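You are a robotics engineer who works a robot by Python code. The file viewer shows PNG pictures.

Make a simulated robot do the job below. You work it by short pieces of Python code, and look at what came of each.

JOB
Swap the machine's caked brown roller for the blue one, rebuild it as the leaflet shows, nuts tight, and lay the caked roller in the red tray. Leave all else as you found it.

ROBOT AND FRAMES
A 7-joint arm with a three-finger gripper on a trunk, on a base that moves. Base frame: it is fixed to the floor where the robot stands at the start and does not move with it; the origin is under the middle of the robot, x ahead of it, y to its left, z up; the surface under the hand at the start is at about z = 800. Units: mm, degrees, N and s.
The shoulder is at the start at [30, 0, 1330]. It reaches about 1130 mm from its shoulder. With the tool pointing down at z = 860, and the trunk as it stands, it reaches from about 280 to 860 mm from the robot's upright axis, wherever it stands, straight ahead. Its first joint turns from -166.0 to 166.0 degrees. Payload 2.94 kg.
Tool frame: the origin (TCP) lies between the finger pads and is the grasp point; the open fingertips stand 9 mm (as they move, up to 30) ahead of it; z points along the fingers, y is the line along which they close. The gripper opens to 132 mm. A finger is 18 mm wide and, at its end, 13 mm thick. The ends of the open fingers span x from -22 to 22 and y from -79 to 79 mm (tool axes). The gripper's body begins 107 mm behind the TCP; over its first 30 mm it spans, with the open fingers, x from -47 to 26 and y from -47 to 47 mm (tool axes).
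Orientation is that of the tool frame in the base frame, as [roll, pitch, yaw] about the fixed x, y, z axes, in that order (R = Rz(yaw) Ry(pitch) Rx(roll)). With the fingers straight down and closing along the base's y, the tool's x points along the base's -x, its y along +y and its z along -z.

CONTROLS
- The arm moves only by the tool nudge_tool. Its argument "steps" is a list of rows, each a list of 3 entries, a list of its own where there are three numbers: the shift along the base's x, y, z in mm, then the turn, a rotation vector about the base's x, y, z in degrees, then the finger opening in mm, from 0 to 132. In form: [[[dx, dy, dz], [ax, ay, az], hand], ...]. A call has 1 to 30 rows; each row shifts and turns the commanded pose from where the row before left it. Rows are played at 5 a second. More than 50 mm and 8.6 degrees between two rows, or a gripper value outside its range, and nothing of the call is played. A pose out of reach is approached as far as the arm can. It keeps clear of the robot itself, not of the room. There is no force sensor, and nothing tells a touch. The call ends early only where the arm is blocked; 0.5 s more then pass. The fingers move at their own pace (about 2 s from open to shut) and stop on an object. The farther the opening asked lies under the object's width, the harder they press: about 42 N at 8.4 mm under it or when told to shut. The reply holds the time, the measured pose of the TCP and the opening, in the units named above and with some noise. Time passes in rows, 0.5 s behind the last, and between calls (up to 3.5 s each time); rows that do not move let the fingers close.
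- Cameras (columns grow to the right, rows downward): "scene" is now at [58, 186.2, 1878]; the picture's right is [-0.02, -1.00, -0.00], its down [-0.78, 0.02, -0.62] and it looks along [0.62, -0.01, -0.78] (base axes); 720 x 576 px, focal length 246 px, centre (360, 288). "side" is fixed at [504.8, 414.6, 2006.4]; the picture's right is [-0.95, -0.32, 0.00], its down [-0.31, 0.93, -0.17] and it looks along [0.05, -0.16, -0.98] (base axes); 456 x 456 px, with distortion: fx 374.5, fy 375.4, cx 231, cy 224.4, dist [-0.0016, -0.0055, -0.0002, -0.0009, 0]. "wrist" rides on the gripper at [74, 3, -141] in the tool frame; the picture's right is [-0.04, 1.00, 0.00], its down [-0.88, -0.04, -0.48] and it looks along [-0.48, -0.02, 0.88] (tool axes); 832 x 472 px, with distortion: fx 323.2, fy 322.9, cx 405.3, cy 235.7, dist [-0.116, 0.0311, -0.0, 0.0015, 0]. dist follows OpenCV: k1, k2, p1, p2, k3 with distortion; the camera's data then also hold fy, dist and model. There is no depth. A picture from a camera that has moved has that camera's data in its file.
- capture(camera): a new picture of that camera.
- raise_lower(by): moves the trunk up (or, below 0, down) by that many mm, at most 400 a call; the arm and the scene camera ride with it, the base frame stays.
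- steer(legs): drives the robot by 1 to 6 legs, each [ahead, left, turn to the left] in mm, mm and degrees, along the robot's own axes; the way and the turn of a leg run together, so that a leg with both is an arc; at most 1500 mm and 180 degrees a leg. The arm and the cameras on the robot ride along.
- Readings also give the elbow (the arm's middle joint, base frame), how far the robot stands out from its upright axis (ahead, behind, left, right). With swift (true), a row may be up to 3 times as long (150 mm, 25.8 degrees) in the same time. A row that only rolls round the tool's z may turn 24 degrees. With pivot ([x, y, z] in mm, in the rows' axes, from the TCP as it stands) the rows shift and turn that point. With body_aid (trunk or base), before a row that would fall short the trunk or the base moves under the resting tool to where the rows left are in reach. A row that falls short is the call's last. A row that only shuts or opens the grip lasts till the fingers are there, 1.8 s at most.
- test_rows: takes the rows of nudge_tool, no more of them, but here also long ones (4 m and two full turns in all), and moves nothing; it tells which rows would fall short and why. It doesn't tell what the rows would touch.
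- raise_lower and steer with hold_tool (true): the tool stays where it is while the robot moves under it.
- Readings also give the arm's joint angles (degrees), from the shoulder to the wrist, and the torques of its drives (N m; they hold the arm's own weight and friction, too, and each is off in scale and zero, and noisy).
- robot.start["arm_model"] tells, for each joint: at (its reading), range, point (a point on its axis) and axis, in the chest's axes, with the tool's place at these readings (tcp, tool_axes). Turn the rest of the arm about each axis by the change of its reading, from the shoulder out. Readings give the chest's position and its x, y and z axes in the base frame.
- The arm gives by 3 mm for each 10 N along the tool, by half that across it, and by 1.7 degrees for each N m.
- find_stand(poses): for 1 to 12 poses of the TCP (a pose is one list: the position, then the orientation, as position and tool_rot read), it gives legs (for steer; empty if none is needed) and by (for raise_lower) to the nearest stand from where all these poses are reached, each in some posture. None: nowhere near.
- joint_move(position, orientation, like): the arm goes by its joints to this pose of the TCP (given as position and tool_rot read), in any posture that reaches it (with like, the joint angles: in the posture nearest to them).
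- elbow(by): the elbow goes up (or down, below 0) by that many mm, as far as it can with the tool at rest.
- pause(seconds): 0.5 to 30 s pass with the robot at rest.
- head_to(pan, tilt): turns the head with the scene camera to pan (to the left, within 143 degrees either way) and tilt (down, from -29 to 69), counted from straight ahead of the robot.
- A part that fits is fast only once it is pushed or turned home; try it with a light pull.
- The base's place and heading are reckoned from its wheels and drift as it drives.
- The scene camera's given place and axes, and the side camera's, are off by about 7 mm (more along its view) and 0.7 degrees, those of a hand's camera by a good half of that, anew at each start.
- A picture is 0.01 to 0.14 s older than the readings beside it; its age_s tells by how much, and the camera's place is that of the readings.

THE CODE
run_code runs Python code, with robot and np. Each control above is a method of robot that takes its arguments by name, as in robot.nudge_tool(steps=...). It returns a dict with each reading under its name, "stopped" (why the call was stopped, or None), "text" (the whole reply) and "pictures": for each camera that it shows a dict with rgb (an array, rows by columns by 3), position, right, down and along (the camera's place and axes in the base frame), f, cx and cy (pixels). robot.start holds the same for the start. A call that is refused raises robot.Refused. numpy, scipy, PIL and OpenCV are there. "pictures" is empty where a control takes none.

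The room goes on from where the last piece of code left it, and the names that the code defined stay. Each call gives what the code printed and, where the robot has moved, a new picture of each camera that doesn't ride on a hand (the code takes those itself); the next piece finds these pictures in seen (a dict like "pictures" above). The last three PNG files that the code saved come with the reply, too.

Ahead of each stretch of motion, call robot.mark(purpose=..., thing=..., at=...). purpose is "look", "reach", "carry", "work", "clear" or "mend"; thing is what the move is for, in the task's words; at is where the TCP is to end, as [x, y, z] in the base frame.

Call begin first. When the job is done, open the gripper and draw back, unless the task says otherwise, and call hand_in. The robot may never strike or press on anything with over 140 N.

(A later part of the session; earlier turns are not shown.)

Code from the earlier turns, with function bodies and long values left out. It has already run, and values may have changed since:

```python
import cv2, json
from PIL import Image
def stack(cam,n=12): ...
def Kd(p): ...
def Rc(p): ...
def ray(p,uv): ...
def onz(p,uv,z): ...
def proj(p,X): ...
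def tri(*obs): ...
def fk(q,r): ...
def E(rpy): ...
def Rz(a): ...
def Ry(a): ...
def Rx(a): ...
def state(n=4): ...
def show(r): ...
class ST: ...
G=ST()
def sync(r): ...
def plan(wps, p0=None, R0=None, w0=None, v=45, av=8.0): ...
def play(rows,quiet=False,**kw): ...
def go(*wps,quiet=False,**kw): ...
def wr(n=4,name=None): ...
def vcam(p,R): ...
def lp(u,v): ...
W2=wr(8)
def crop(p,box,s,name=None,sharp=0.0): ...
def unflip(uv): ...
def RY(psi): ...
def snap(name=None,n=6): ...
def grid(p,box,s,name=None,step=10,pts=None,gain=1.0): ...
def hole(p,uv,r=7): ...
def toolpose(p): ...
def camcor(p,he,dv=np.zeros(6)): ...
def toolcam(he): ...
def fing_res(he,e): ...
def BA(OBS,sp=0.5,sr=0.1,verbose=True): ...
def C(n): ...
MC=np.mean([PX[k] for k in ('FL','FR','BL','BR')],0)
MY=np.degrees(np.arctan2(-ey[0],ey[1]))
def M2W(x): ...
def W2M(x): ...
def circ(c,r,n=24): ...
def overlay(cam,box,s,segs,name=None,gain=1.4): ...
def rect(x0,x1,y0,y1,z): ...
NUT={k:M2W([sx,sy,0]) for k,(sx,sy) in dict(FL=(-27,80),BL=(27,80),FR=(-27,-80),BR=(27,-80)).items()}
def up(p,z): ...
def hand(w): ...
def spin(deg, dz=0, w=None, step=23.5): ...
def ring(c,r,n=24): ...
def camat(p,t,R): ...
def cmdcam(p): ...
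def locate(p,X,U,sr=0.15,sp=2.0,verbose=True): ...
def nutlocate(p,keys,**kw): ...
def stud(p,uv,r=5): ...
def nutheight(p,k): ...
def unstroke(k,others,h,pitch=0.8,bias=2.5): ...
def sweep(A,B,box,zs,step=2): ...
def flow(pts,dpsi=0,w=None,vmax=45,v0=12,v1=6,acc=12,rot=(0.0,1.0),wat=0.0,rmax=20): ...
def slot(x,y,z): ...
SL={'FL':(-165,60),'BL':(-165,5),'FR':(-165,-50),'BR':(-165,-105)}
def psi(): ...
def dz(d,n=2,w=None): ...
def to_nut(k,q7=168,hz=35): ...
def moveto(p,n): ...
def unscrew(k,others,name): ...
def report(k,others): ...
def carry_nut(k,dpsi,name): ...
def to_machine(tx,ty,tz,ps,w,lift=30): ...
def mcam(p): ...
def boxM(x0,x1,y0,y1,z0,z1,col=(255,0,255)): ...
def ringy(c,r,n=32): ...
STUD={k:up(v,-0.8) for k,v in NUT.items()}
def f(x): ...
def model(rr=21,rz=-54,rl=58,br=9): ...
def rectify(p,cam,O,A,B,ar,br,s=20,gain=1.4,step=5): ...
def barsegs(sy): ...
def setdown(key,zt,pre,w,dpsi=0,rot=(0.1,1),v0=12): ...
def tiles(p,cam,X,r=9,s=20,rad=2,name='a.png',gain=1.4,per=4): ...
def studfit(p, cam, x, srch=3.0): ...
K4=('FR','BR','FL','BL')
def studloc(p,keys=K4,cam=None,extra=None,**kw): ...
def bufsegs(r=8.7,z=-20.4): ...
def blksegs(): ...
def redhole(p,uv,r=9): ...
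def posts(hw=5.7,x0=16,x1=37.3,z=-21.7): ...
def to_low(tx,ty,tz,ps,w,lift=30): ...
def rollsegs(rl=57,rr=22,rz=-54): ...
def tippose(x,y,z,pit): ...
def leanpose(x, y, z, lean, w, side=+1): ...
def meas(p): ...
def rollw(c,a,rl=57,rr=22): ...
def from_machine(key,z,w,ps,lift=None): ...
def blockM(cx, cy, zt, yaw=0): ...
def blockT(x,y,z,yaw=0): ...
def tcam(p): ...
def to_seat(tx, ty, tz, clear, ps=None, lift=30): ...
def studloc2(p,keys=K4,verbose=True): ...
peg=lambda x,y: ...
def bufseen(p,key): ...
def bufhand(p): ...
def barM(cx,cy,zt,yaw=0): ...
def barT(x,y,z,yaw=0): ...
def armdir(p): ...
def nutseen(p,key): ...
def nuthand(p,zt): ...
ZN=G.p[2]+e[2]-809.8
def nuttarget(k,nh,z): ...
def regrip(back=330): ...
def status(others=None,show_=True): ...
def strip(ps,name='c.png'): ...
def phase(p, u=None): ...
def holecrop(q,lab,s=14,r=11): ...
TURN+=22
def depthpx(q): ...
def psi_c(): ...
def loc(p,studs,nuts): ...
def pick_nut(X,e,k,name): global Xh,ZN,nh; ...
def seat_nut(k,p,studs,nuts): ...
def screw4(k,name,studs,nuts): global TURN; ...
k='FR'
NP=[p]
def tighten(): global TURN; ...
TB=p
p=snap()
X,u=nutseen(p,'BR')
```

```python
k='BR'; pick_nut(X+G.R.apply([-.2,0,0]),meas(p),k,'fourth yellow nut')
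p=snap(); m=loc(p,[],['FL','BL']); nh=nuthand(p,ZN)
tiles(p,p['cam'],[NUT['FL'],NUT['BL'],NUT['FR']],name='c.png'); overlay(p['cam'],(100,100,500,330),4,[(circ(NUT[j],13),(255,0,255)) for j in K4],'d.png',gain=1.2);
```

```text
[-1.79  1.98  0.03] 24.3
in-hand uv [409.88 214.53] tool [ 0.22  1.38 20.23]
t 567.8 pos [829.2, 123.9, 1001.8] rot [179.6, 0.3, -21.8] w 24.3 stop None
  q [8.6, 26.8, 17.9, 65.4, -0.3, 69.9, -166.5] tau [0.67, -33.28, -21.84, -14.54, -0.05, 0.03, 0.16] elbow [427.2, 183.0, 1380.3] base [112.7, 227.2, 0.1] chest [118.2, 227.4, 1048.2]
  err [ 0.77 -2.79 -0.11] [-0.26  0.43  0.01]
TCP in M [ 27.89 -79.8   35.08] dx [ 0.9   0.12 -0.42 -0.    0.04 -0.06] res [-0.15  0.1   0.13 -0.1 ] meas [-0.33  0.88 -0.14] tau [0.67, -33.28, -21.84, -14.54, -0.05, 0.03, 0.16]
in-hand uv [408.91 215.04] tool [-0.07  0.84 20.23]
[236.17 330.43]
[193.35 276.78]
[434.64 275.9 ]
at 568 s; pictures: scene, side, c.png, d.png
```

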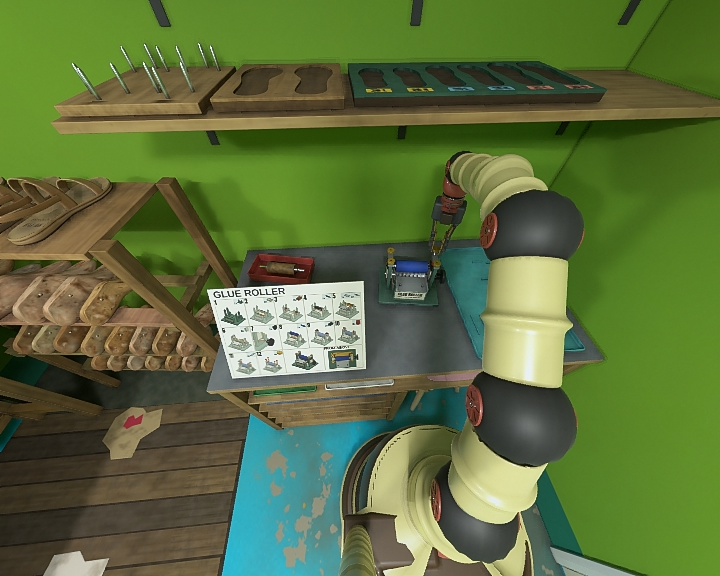

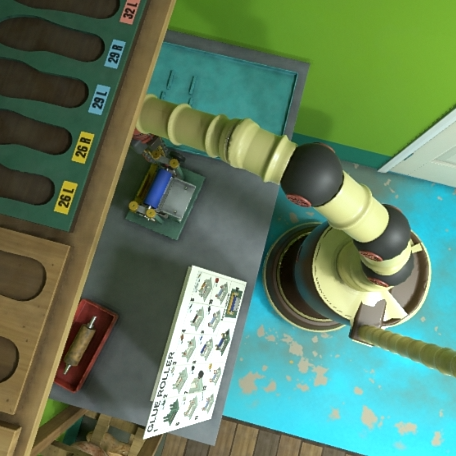

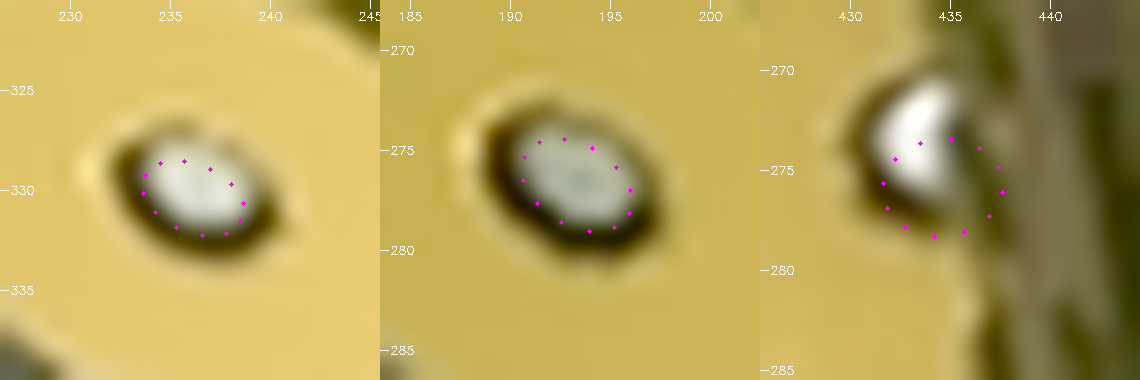

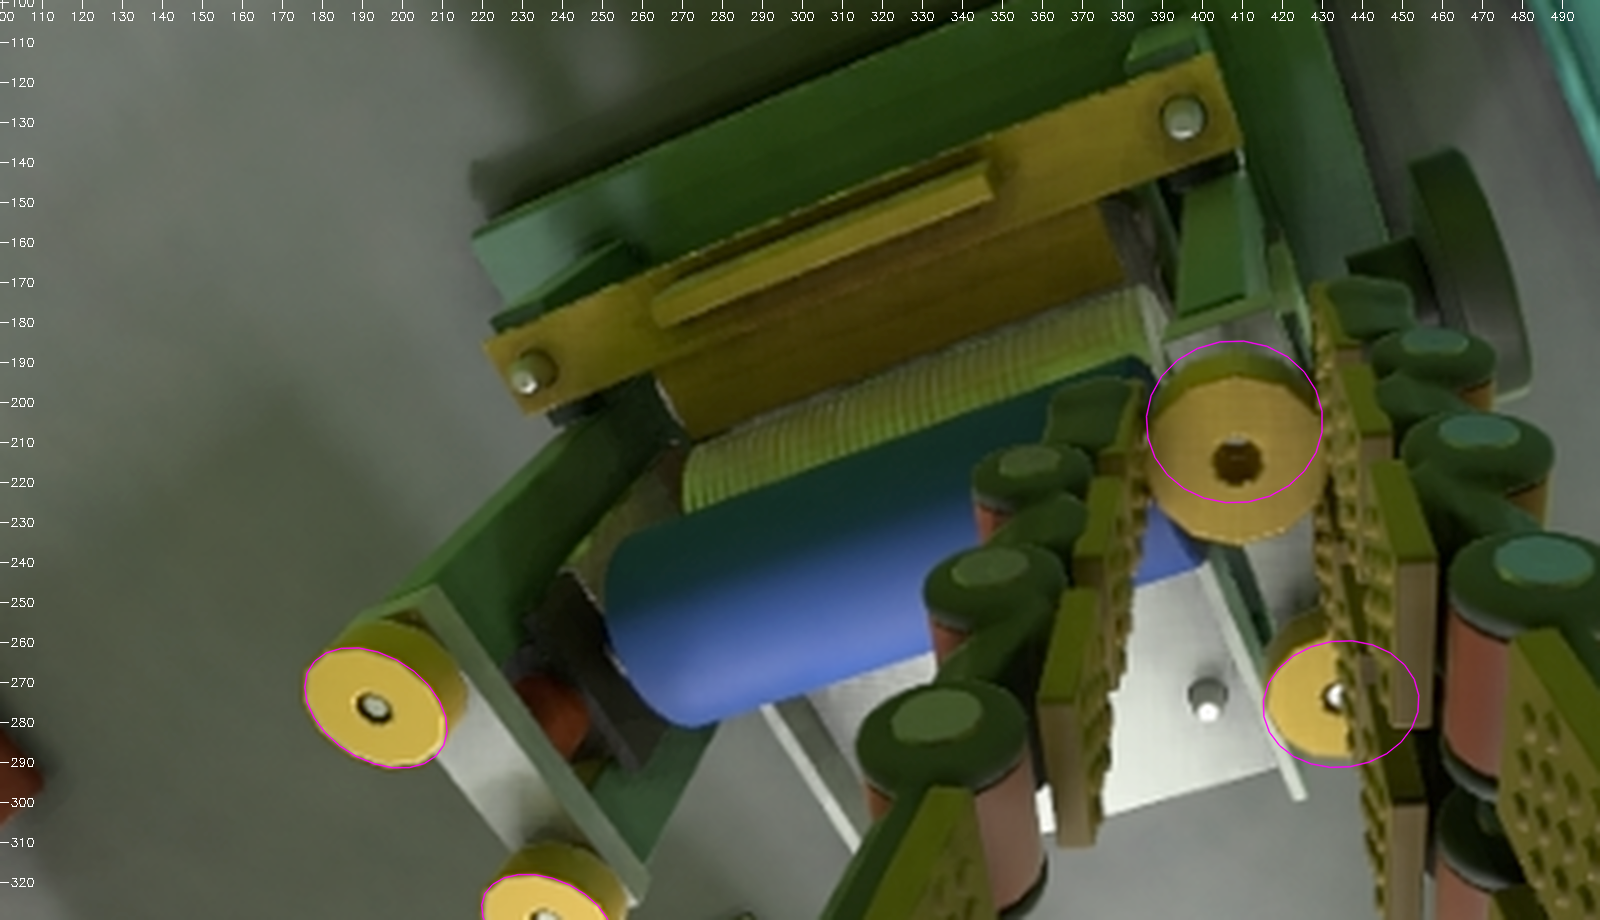

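```python
cam=p['cam']; U=[hole(p,proj(cam,NUT[j])[0],7) for j in ('FL','BL')]; print(U)
for sr in (0.15,0.4):
    x=locate(p,[NUT['FL'],NUT['BL'],NUT['FR']],U+[(434.7,273.9)],sr=sr); print(W2M(G.p+x[:3]))
x=locate(p,[NUT['FL'],NUT['BL'],NUT['FR']],U+[(434.7,273.9)])
c1=overlay(p['cam'],(405,245,465,300),12,[(circ(NUT[j],13),(255,0,255)) for j in K4]+[(circ(NUT[j],3.25),(255,0,255)) for j in K4],gain=1.2)
c2=overlay(p['cam'],(378,185,438,240),12,[(circ(STUD['BR'],2),(255,0,255))],gain=1.2)
Image.fromarray(np.hstack([c1,c2])).save('c.png')
print(G.r['tool_rot'],(G.R).as_euler('xyz',degrees=True), meas(p))
```

```text
[array([236.32, 330.34]), array([193.22, 276.88])]
actual-cmd [-0.01  0.47  0.02 -0.21  0.07 -0.31] sd [0.34 0.25 0.44] res px [ 0.01 -0.1  -0.02 -0.29  0.02  0.36]
[ 26.95 -79.53  35.52]
actual-cmd [-0.08  0.48  0.17 -0.29  0.11 -0.38] sd [0.66 0.31 0.75] res px [ 0.07  0.02 -0.05 -0.1  -0.02  0.08]
[ 26.88 -79.52  35.67]
actual-cmd [-0.01  0.47  0.02 -0.21  0.07 -0.31] sd [0.34 0.25 0.44] res px [ 0.01 -0.1  -0.02 -0.29  0.02  0.36]
[179.6, 0.3, -21.8] [-180.     0.   -21.8] [-0.33  0.88 -0.14]
at 568 s; pictures: c.png
```

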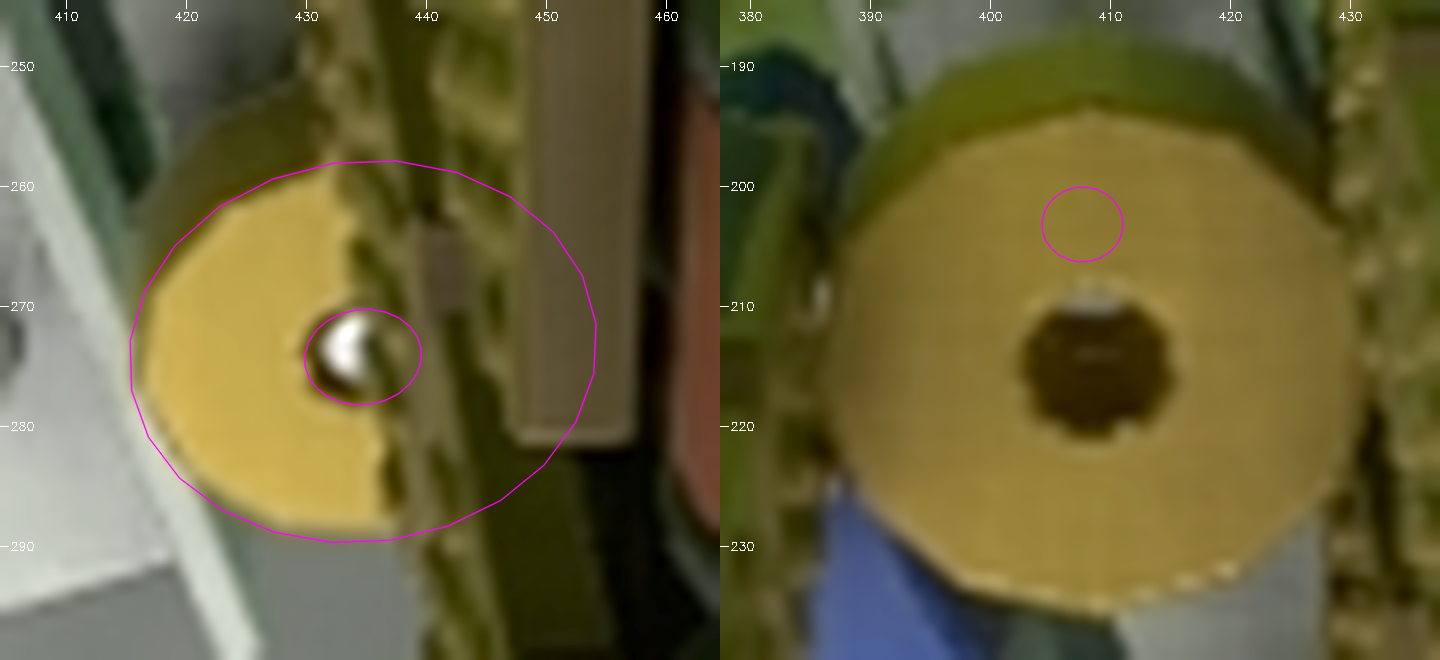

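```python
G.p=G.p+x[:3]
play(moveto(nuttarget(k,nh,ZN+12),1)+dz(-5.2,3),quiet=True)
p=snap(); e=meas(p); u=nuthand(p,ZN); print(e,G.r['joint torques'])
if e[2]<1.6 and np.linalg.norm(u-nh)<.8:
    play(dz(MC[2]+ZN+1.8-G.p[2],2),quiet=True)
    p=snap(); print(meas(p),G.r['joint torques']); nuthand(p,ZN); print(depthpx(p)); NP=[p]
grid(p,(370,170,450,260),8,'c.png',gain=1.3);
```

```text
in-hand uv [408.97 215.18] tool [-0.15  0.87 20.23]
[-0.67  0.93  0.19] [0.57, -34.04, -21.59, -13.33, -0.08, -0.1, 0.07]
[ 0.41 -0.02  1.88] [0.15, -31.45, -20.29, -13.95, -0.31, -0.48, 0.12]
in-hand uv [409.   215.07] tool [-0.08  0.89 20.23]
(array([-0.09, -3.12]), np.float64(5.68), np.float64(2.76))
at 569 s; pictures: scene, side, c.png
```

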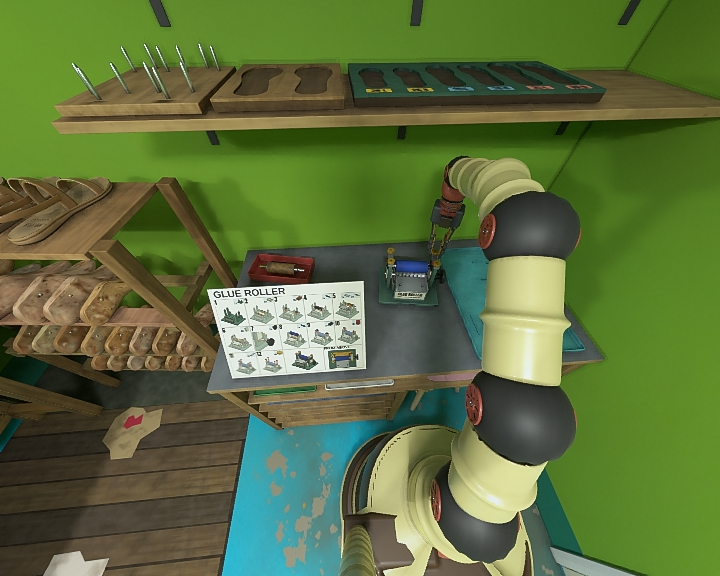

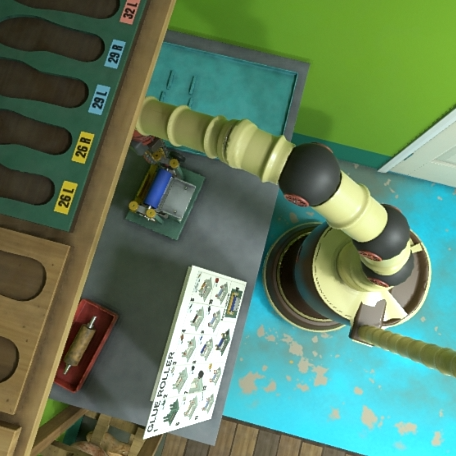

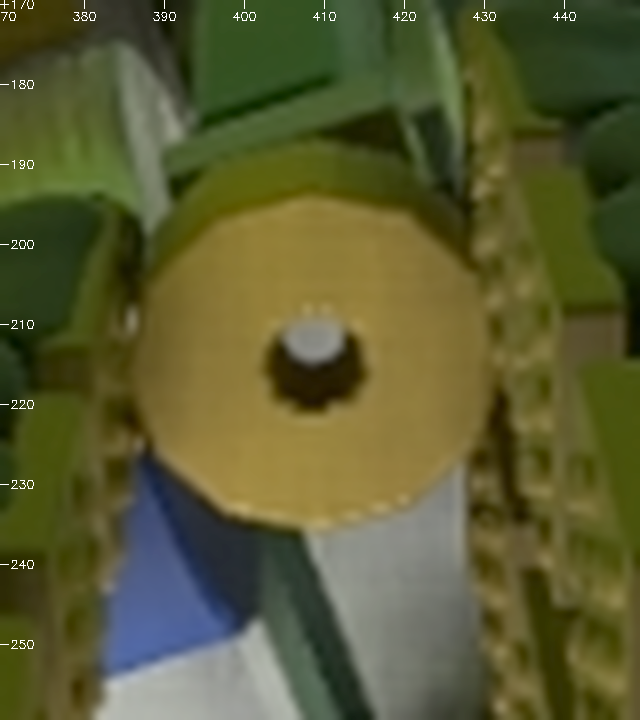

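```python
p=screw4(k,'fourth yellow nut',[],['FL','BL'])
if TURN==1323 and -1.25<depthpx(p)[0][1]<-.8: p=tighten(); strip(NP[-7:])
```

```text
t  meas [0.2  0.56 0.79] uv [408.63 215.16] tau [0.51, -30.48, -19.33, -12.27, -0.08, -0.24, 0.01] w 24.3 q7 166.3 roterr [-0.12  0.19 -0.1 ]
333 (array([ 0.12, -2.61]), np.float64(5.75), np.float64(3.06))
t  meas [ 0.14 -0.25  0.2 ] uv [407.52 215.56] tau [1.45, -35.94, -24.8, -15.76, -0.4, -0.17, 0.09] w 23.8 q7 166.1 roterr [-0.02  0.2  -0.1 ]
663 (array([ 0.24, -2.29]), np.float64(5.73), np.float64(3.28))
t  meas [-0.62 -0.08  2.23] uv [407.75 212.9 ] tau [1.81, -33.67, -21.54, -13.87, -0.72, -0.37, 0.07] w 24.5 q7 166.2 roterr [ 0.08  0.21 -0.2 ]
993 (array([ 0.31, -1.85]), np.float64(5.5), np.float64(3.34))
t  meas [-1.25  1.29  1.53] uv [408.47 213.21] tau [1.83, -37.49, -25.13, -16.24, -0.71, -0.09, 0.15] w 24.5 q7 166.3 roterr [-0.03  0.3  -0.3 ]
1323 (array([ 0.22, -0.91]), np.float64(5.77), np.float64(3.5))
t  meas [1.02 0.69 4.61] uv [406.92 214.18] tau [1.88, -33.63, -21.92, -13.6, -0.44, 0.55, 0.46] w 24.2 q7 125.6 roterr [ 0.   -0.14  0.4 ]
1613
t  meas [0.96 0.56 5.45] uv [406.78 214.04] tau [1.83, -34.66, -20.69, -11.97, -0.69, 1.39, 0.56] w 24.2 q7 165.5 roterr [-0.09 -0.11  0.5 ]
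1653
(array([ 0.32, -0.63]), np.float64(5.69), np.float64(3.41))
at 611 s; pictures: scene, side
```

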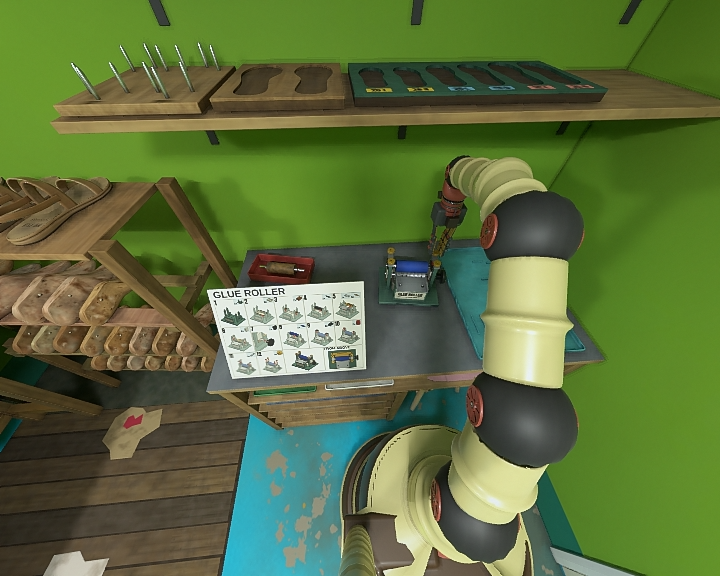

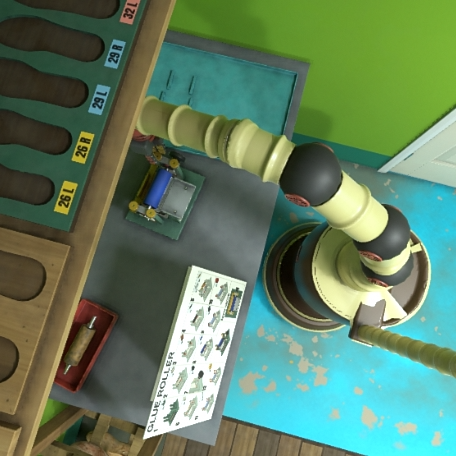

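```python
T=slot(-175,-20,1045)
robot.mark(purpose='clear',thing='fourth yellow nut',at=T.tolist())
play(hand(34),quiet=True); p=status(); print(depthpx(p),psi(),psi_c()); TB=p
G.p=G.p+meas(p)*[0,0,.8]
m=W2M(G.p)
play(flow([M2W([m[0],m[1],38]),M2W([m[0]-35,m[1]+10,52]),slot(-100,-45,1032),T],dpsi=MY-psi(),rot=(0.15,1),w=70,wat=.35,v0=8,v1=5))
p=snap(); Fin=p; Image.fromarray(cv2.resize(p['rgb'],None,fx=2,fy=2,interpolation=cv2.INTER_CUBIC)).save('e.png')
```

```text
t  meas [-1.11 -0.96  4.16] uv [405.86 212.03] tau [0.45, -33.48, -21.62, -13.37, -0.02, -0.02, 0.06] w 34.2 q7 166.1 roterr [-0.12  0.19 -0.1 ]
(array([ 0.1 , -0.62]), np.float64(5.74), np.float64(3.52)) -174.8040747658397 -174.8040747658397
t 618.6 pos [632.9, 198.0, 1045.5] rot [-179.8, 0.2, 175.0] w 70.0 stop None
  q [3.4, -4.6, 25.1, 96.6, -0.1, 62.5, 1.5] tau [0.9, -18.31, -17.0, -13.06, 0.14, 0.12, 0.05] elbow [240.5, 219.7, 1465.8] base [112.7, 227.2, 0.1] chest [115.8, 229.2, 1048.5]
  err [ 0.53 -5.92  0.5 ] [-0.22 -0.18 -0.04]
at 619 s; pictures: scene, side, e.png
```

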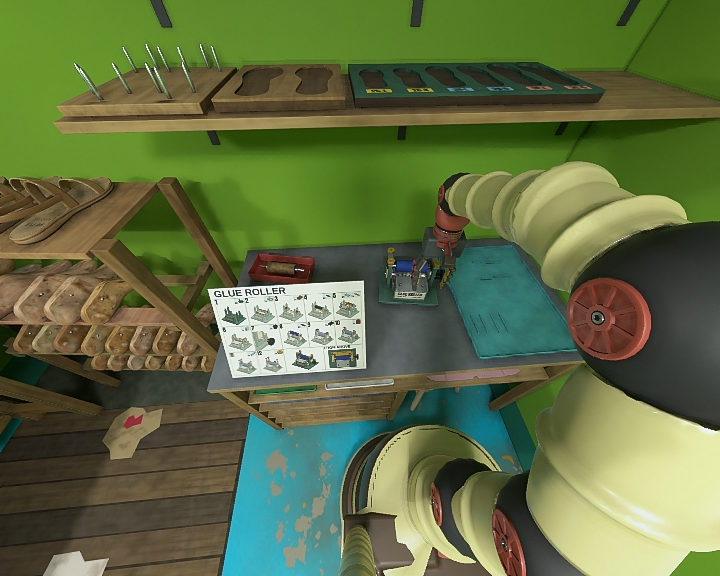

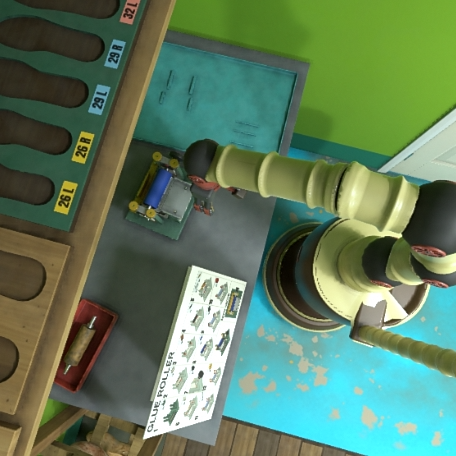

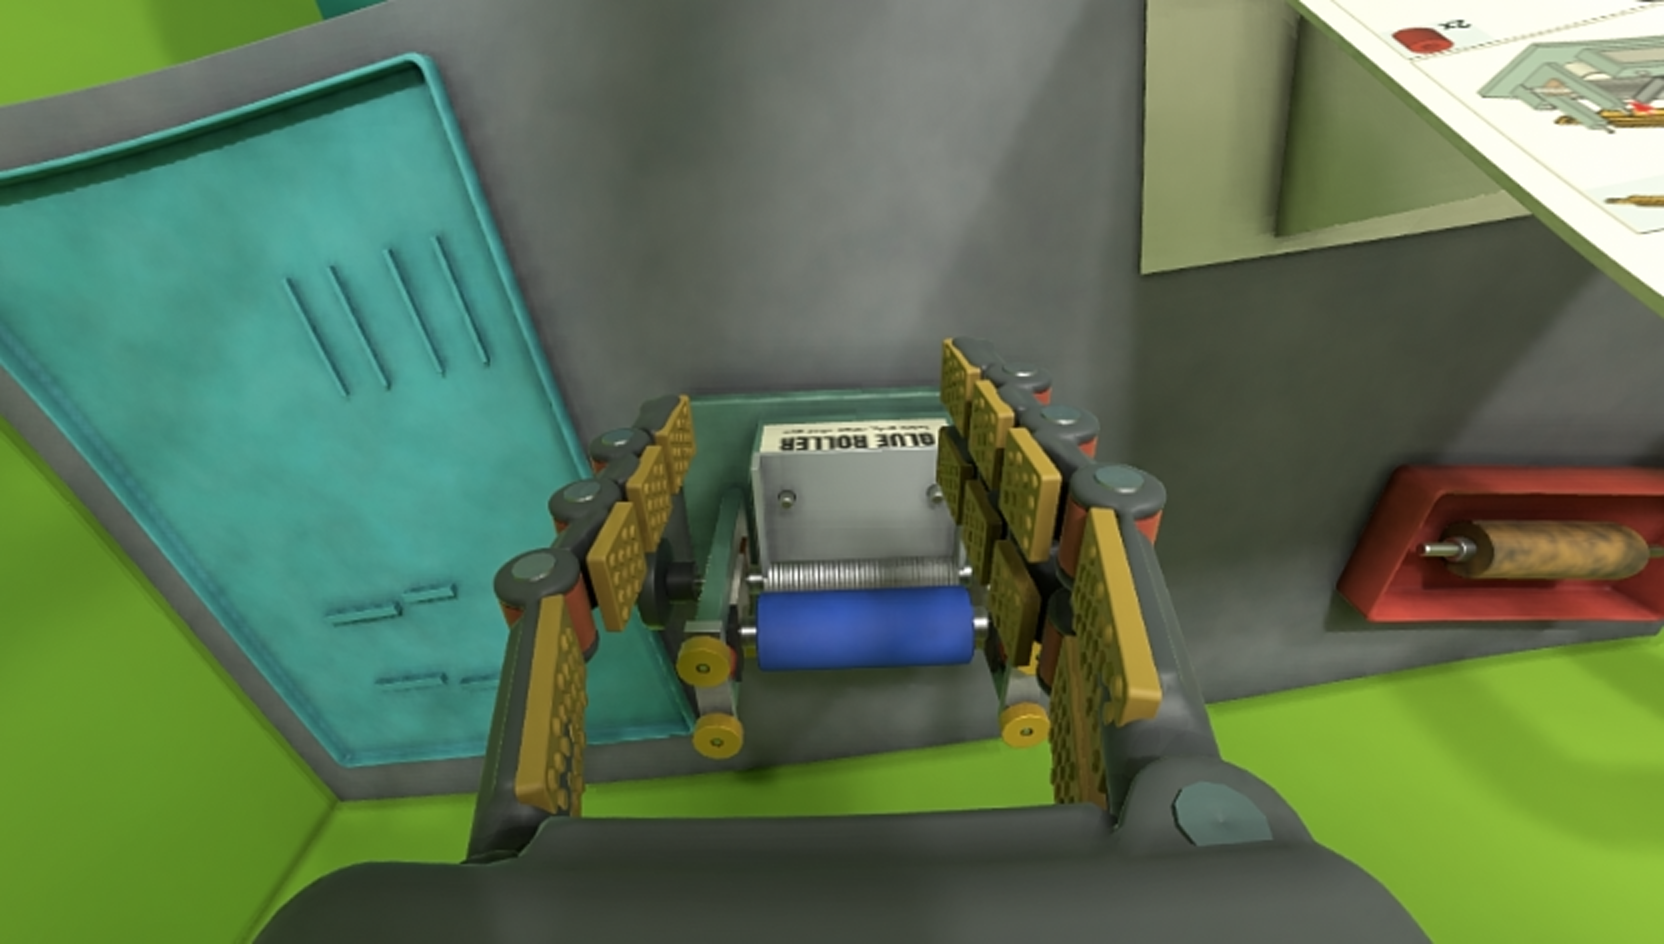

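```python
a=robot.start['pictures']['side']['rgb']; b=stack('side',6); b=b['rgb'] if isinstance(b,dict) else b
f=lambda im: cv2.resize(np.asarray(im,np.uint8)[20:450,30:330],None,fx=2.6,fy=2.6,interpolation=cv2.INTER_CUBIC)
Image.fromarray(np.hstack([f(a),f(b)])).save('f.png')
Image.fromarray(cv2.resize(np.rot90(W2['rgb'],2).copy(),None,fx=2.2,fy=2.2,interpolation=cv2.INTER_CUBIC)).save('g.png')
s=stack('scene',6); s=s['rgb'] if isinstance(s,dict) else s
Image.fromarray(cv2.resize(np.asarray(s,np.uint8)[235:390,195:470],None,fx=6,fy=6,interpolation=cv2.INTER_CUBIC)).save('h.png')
```

```text
at 619 s; pictures: f.png, g.png, h.png
```

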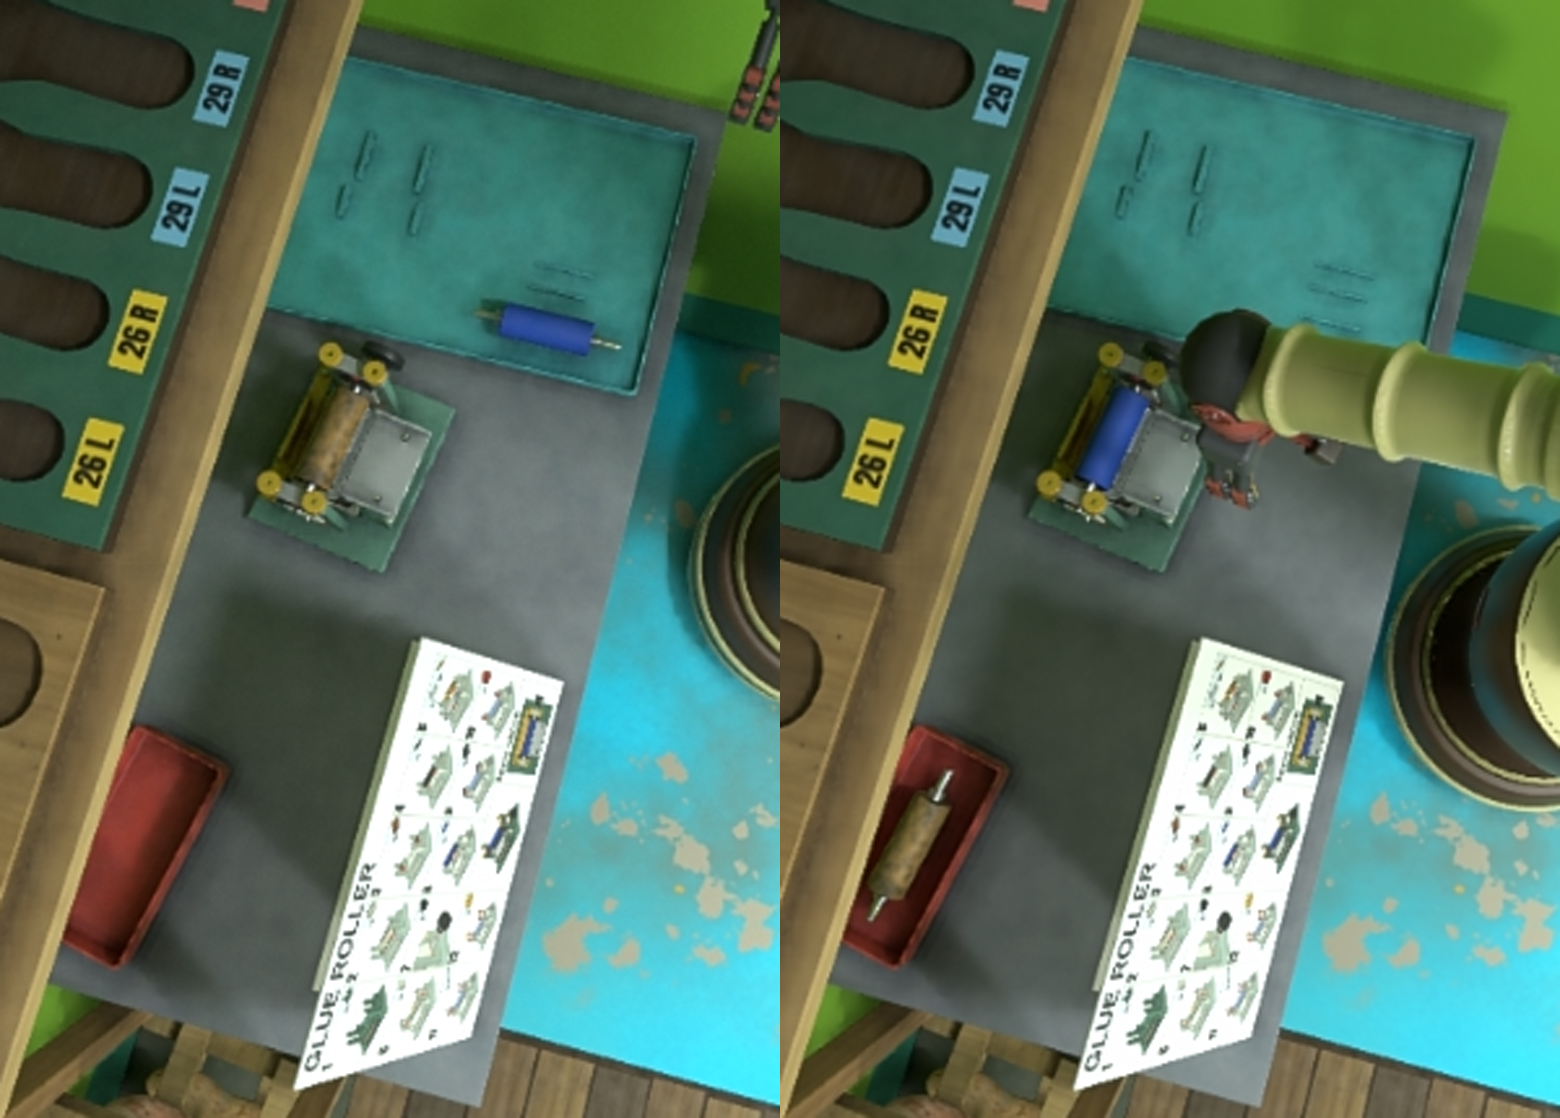

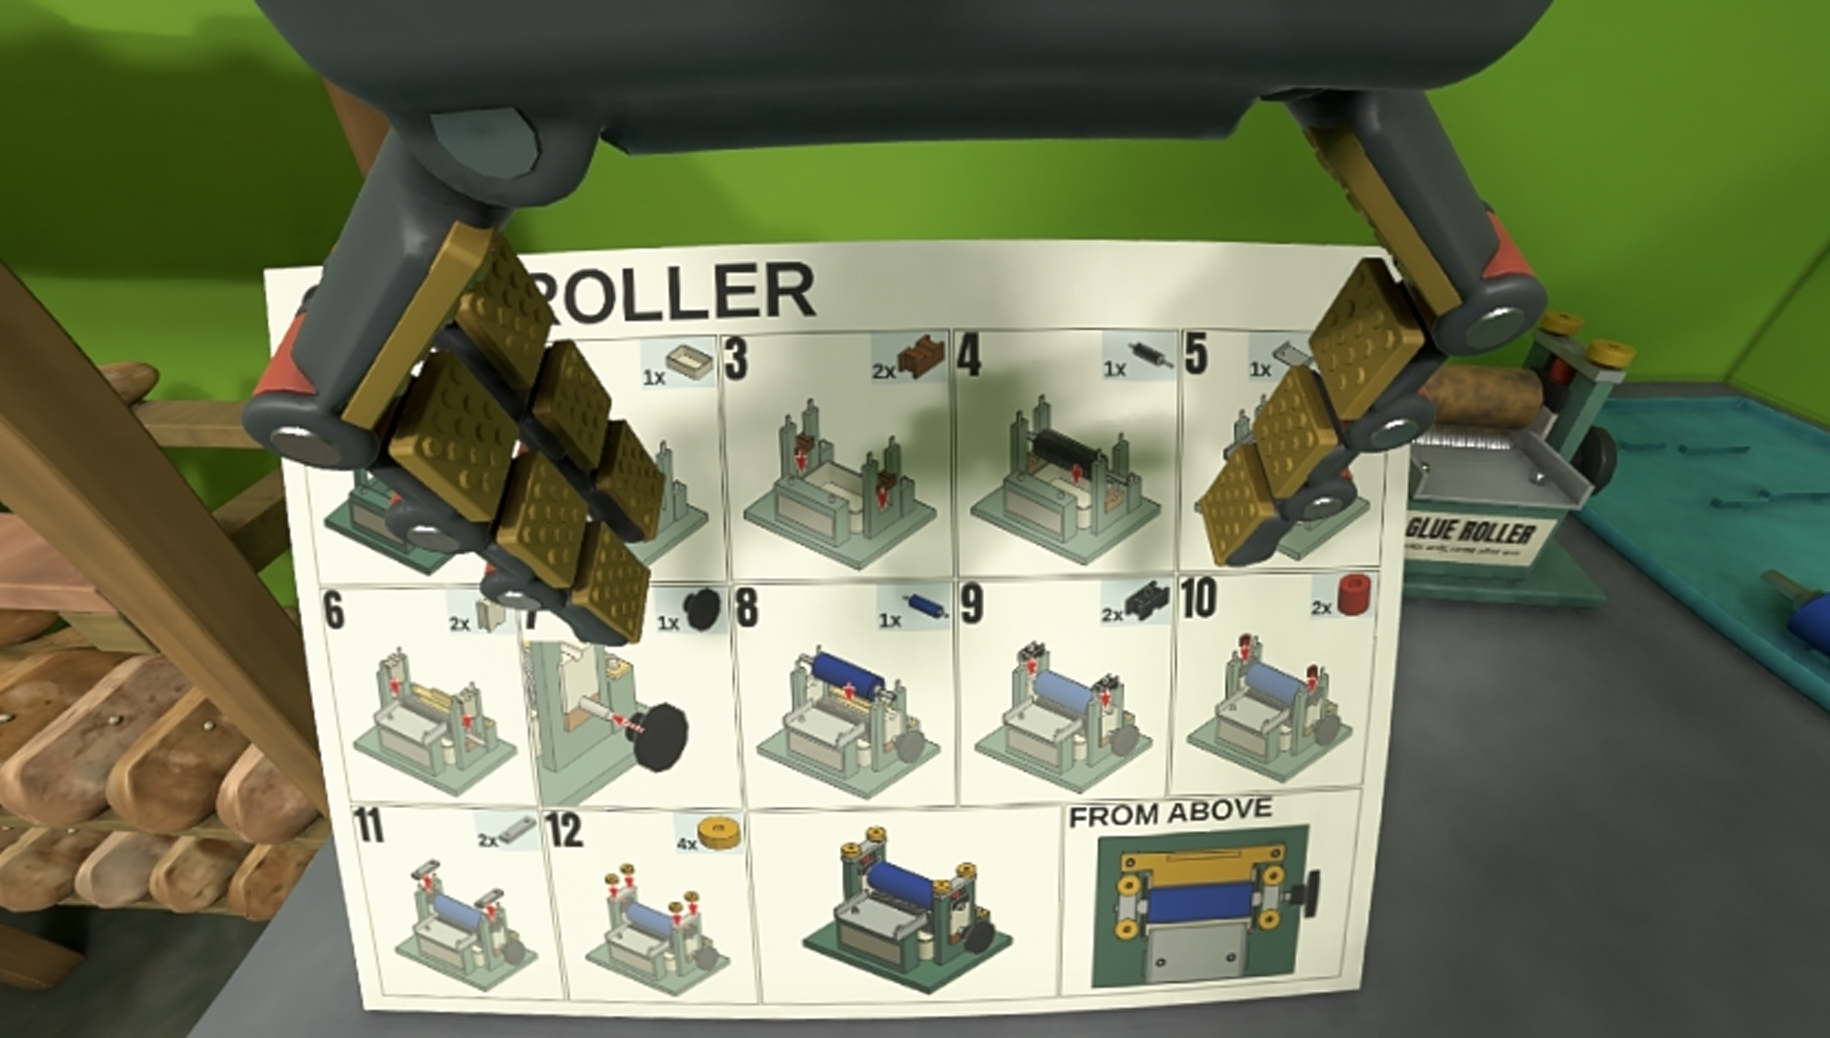

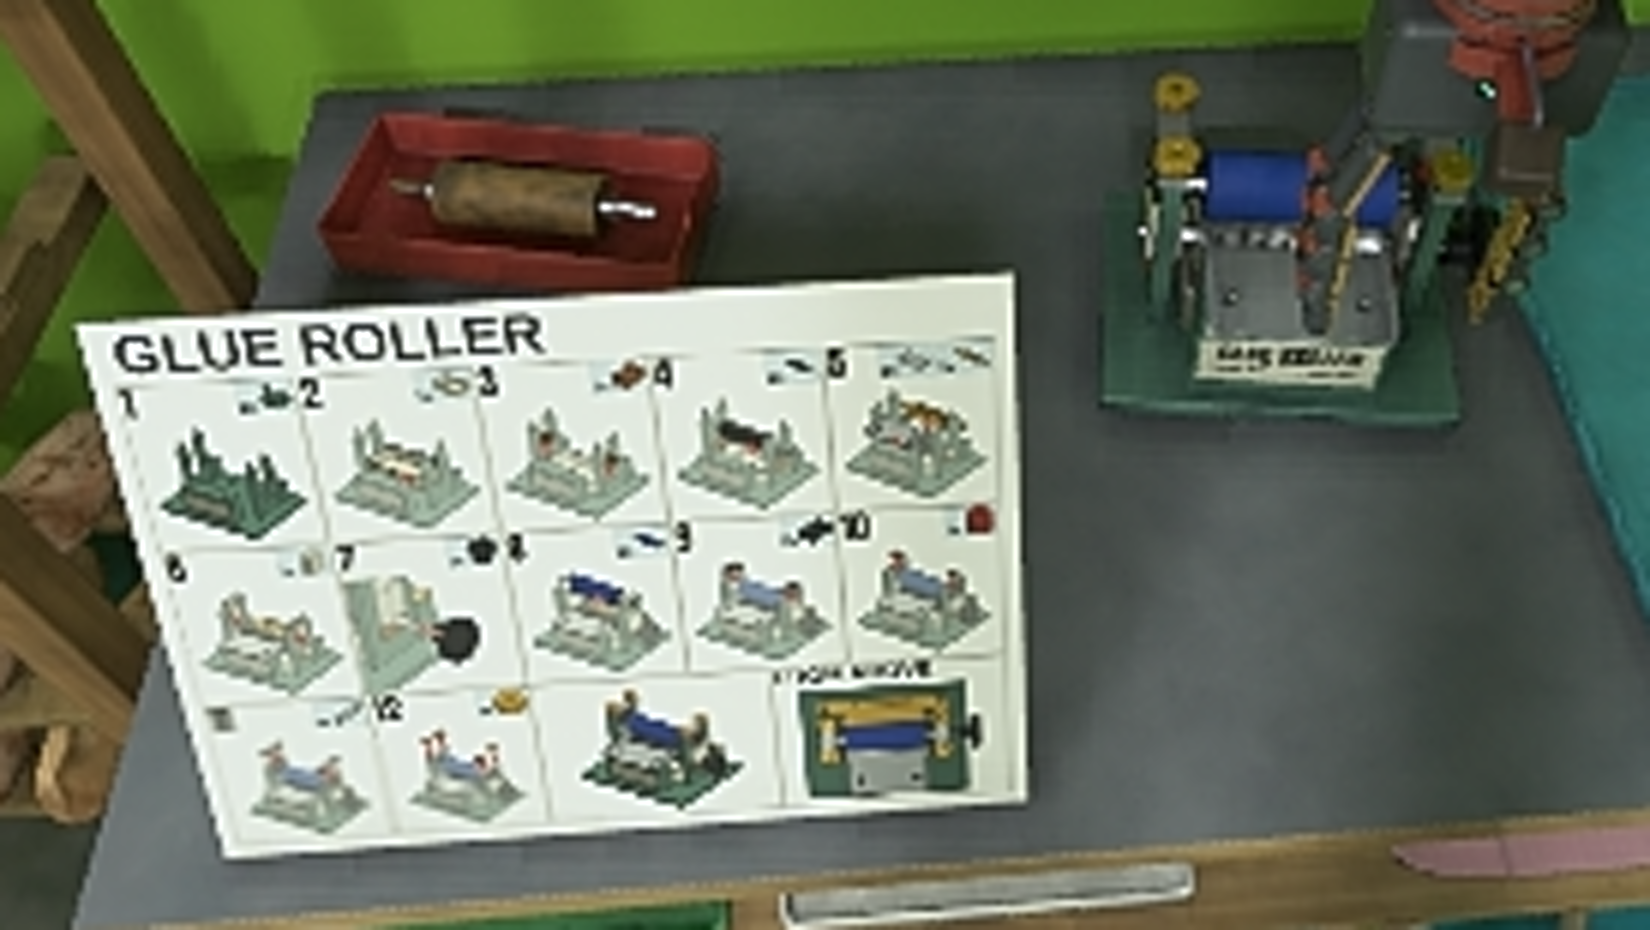

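Request:
hand_in()

```text
Handed in.
```

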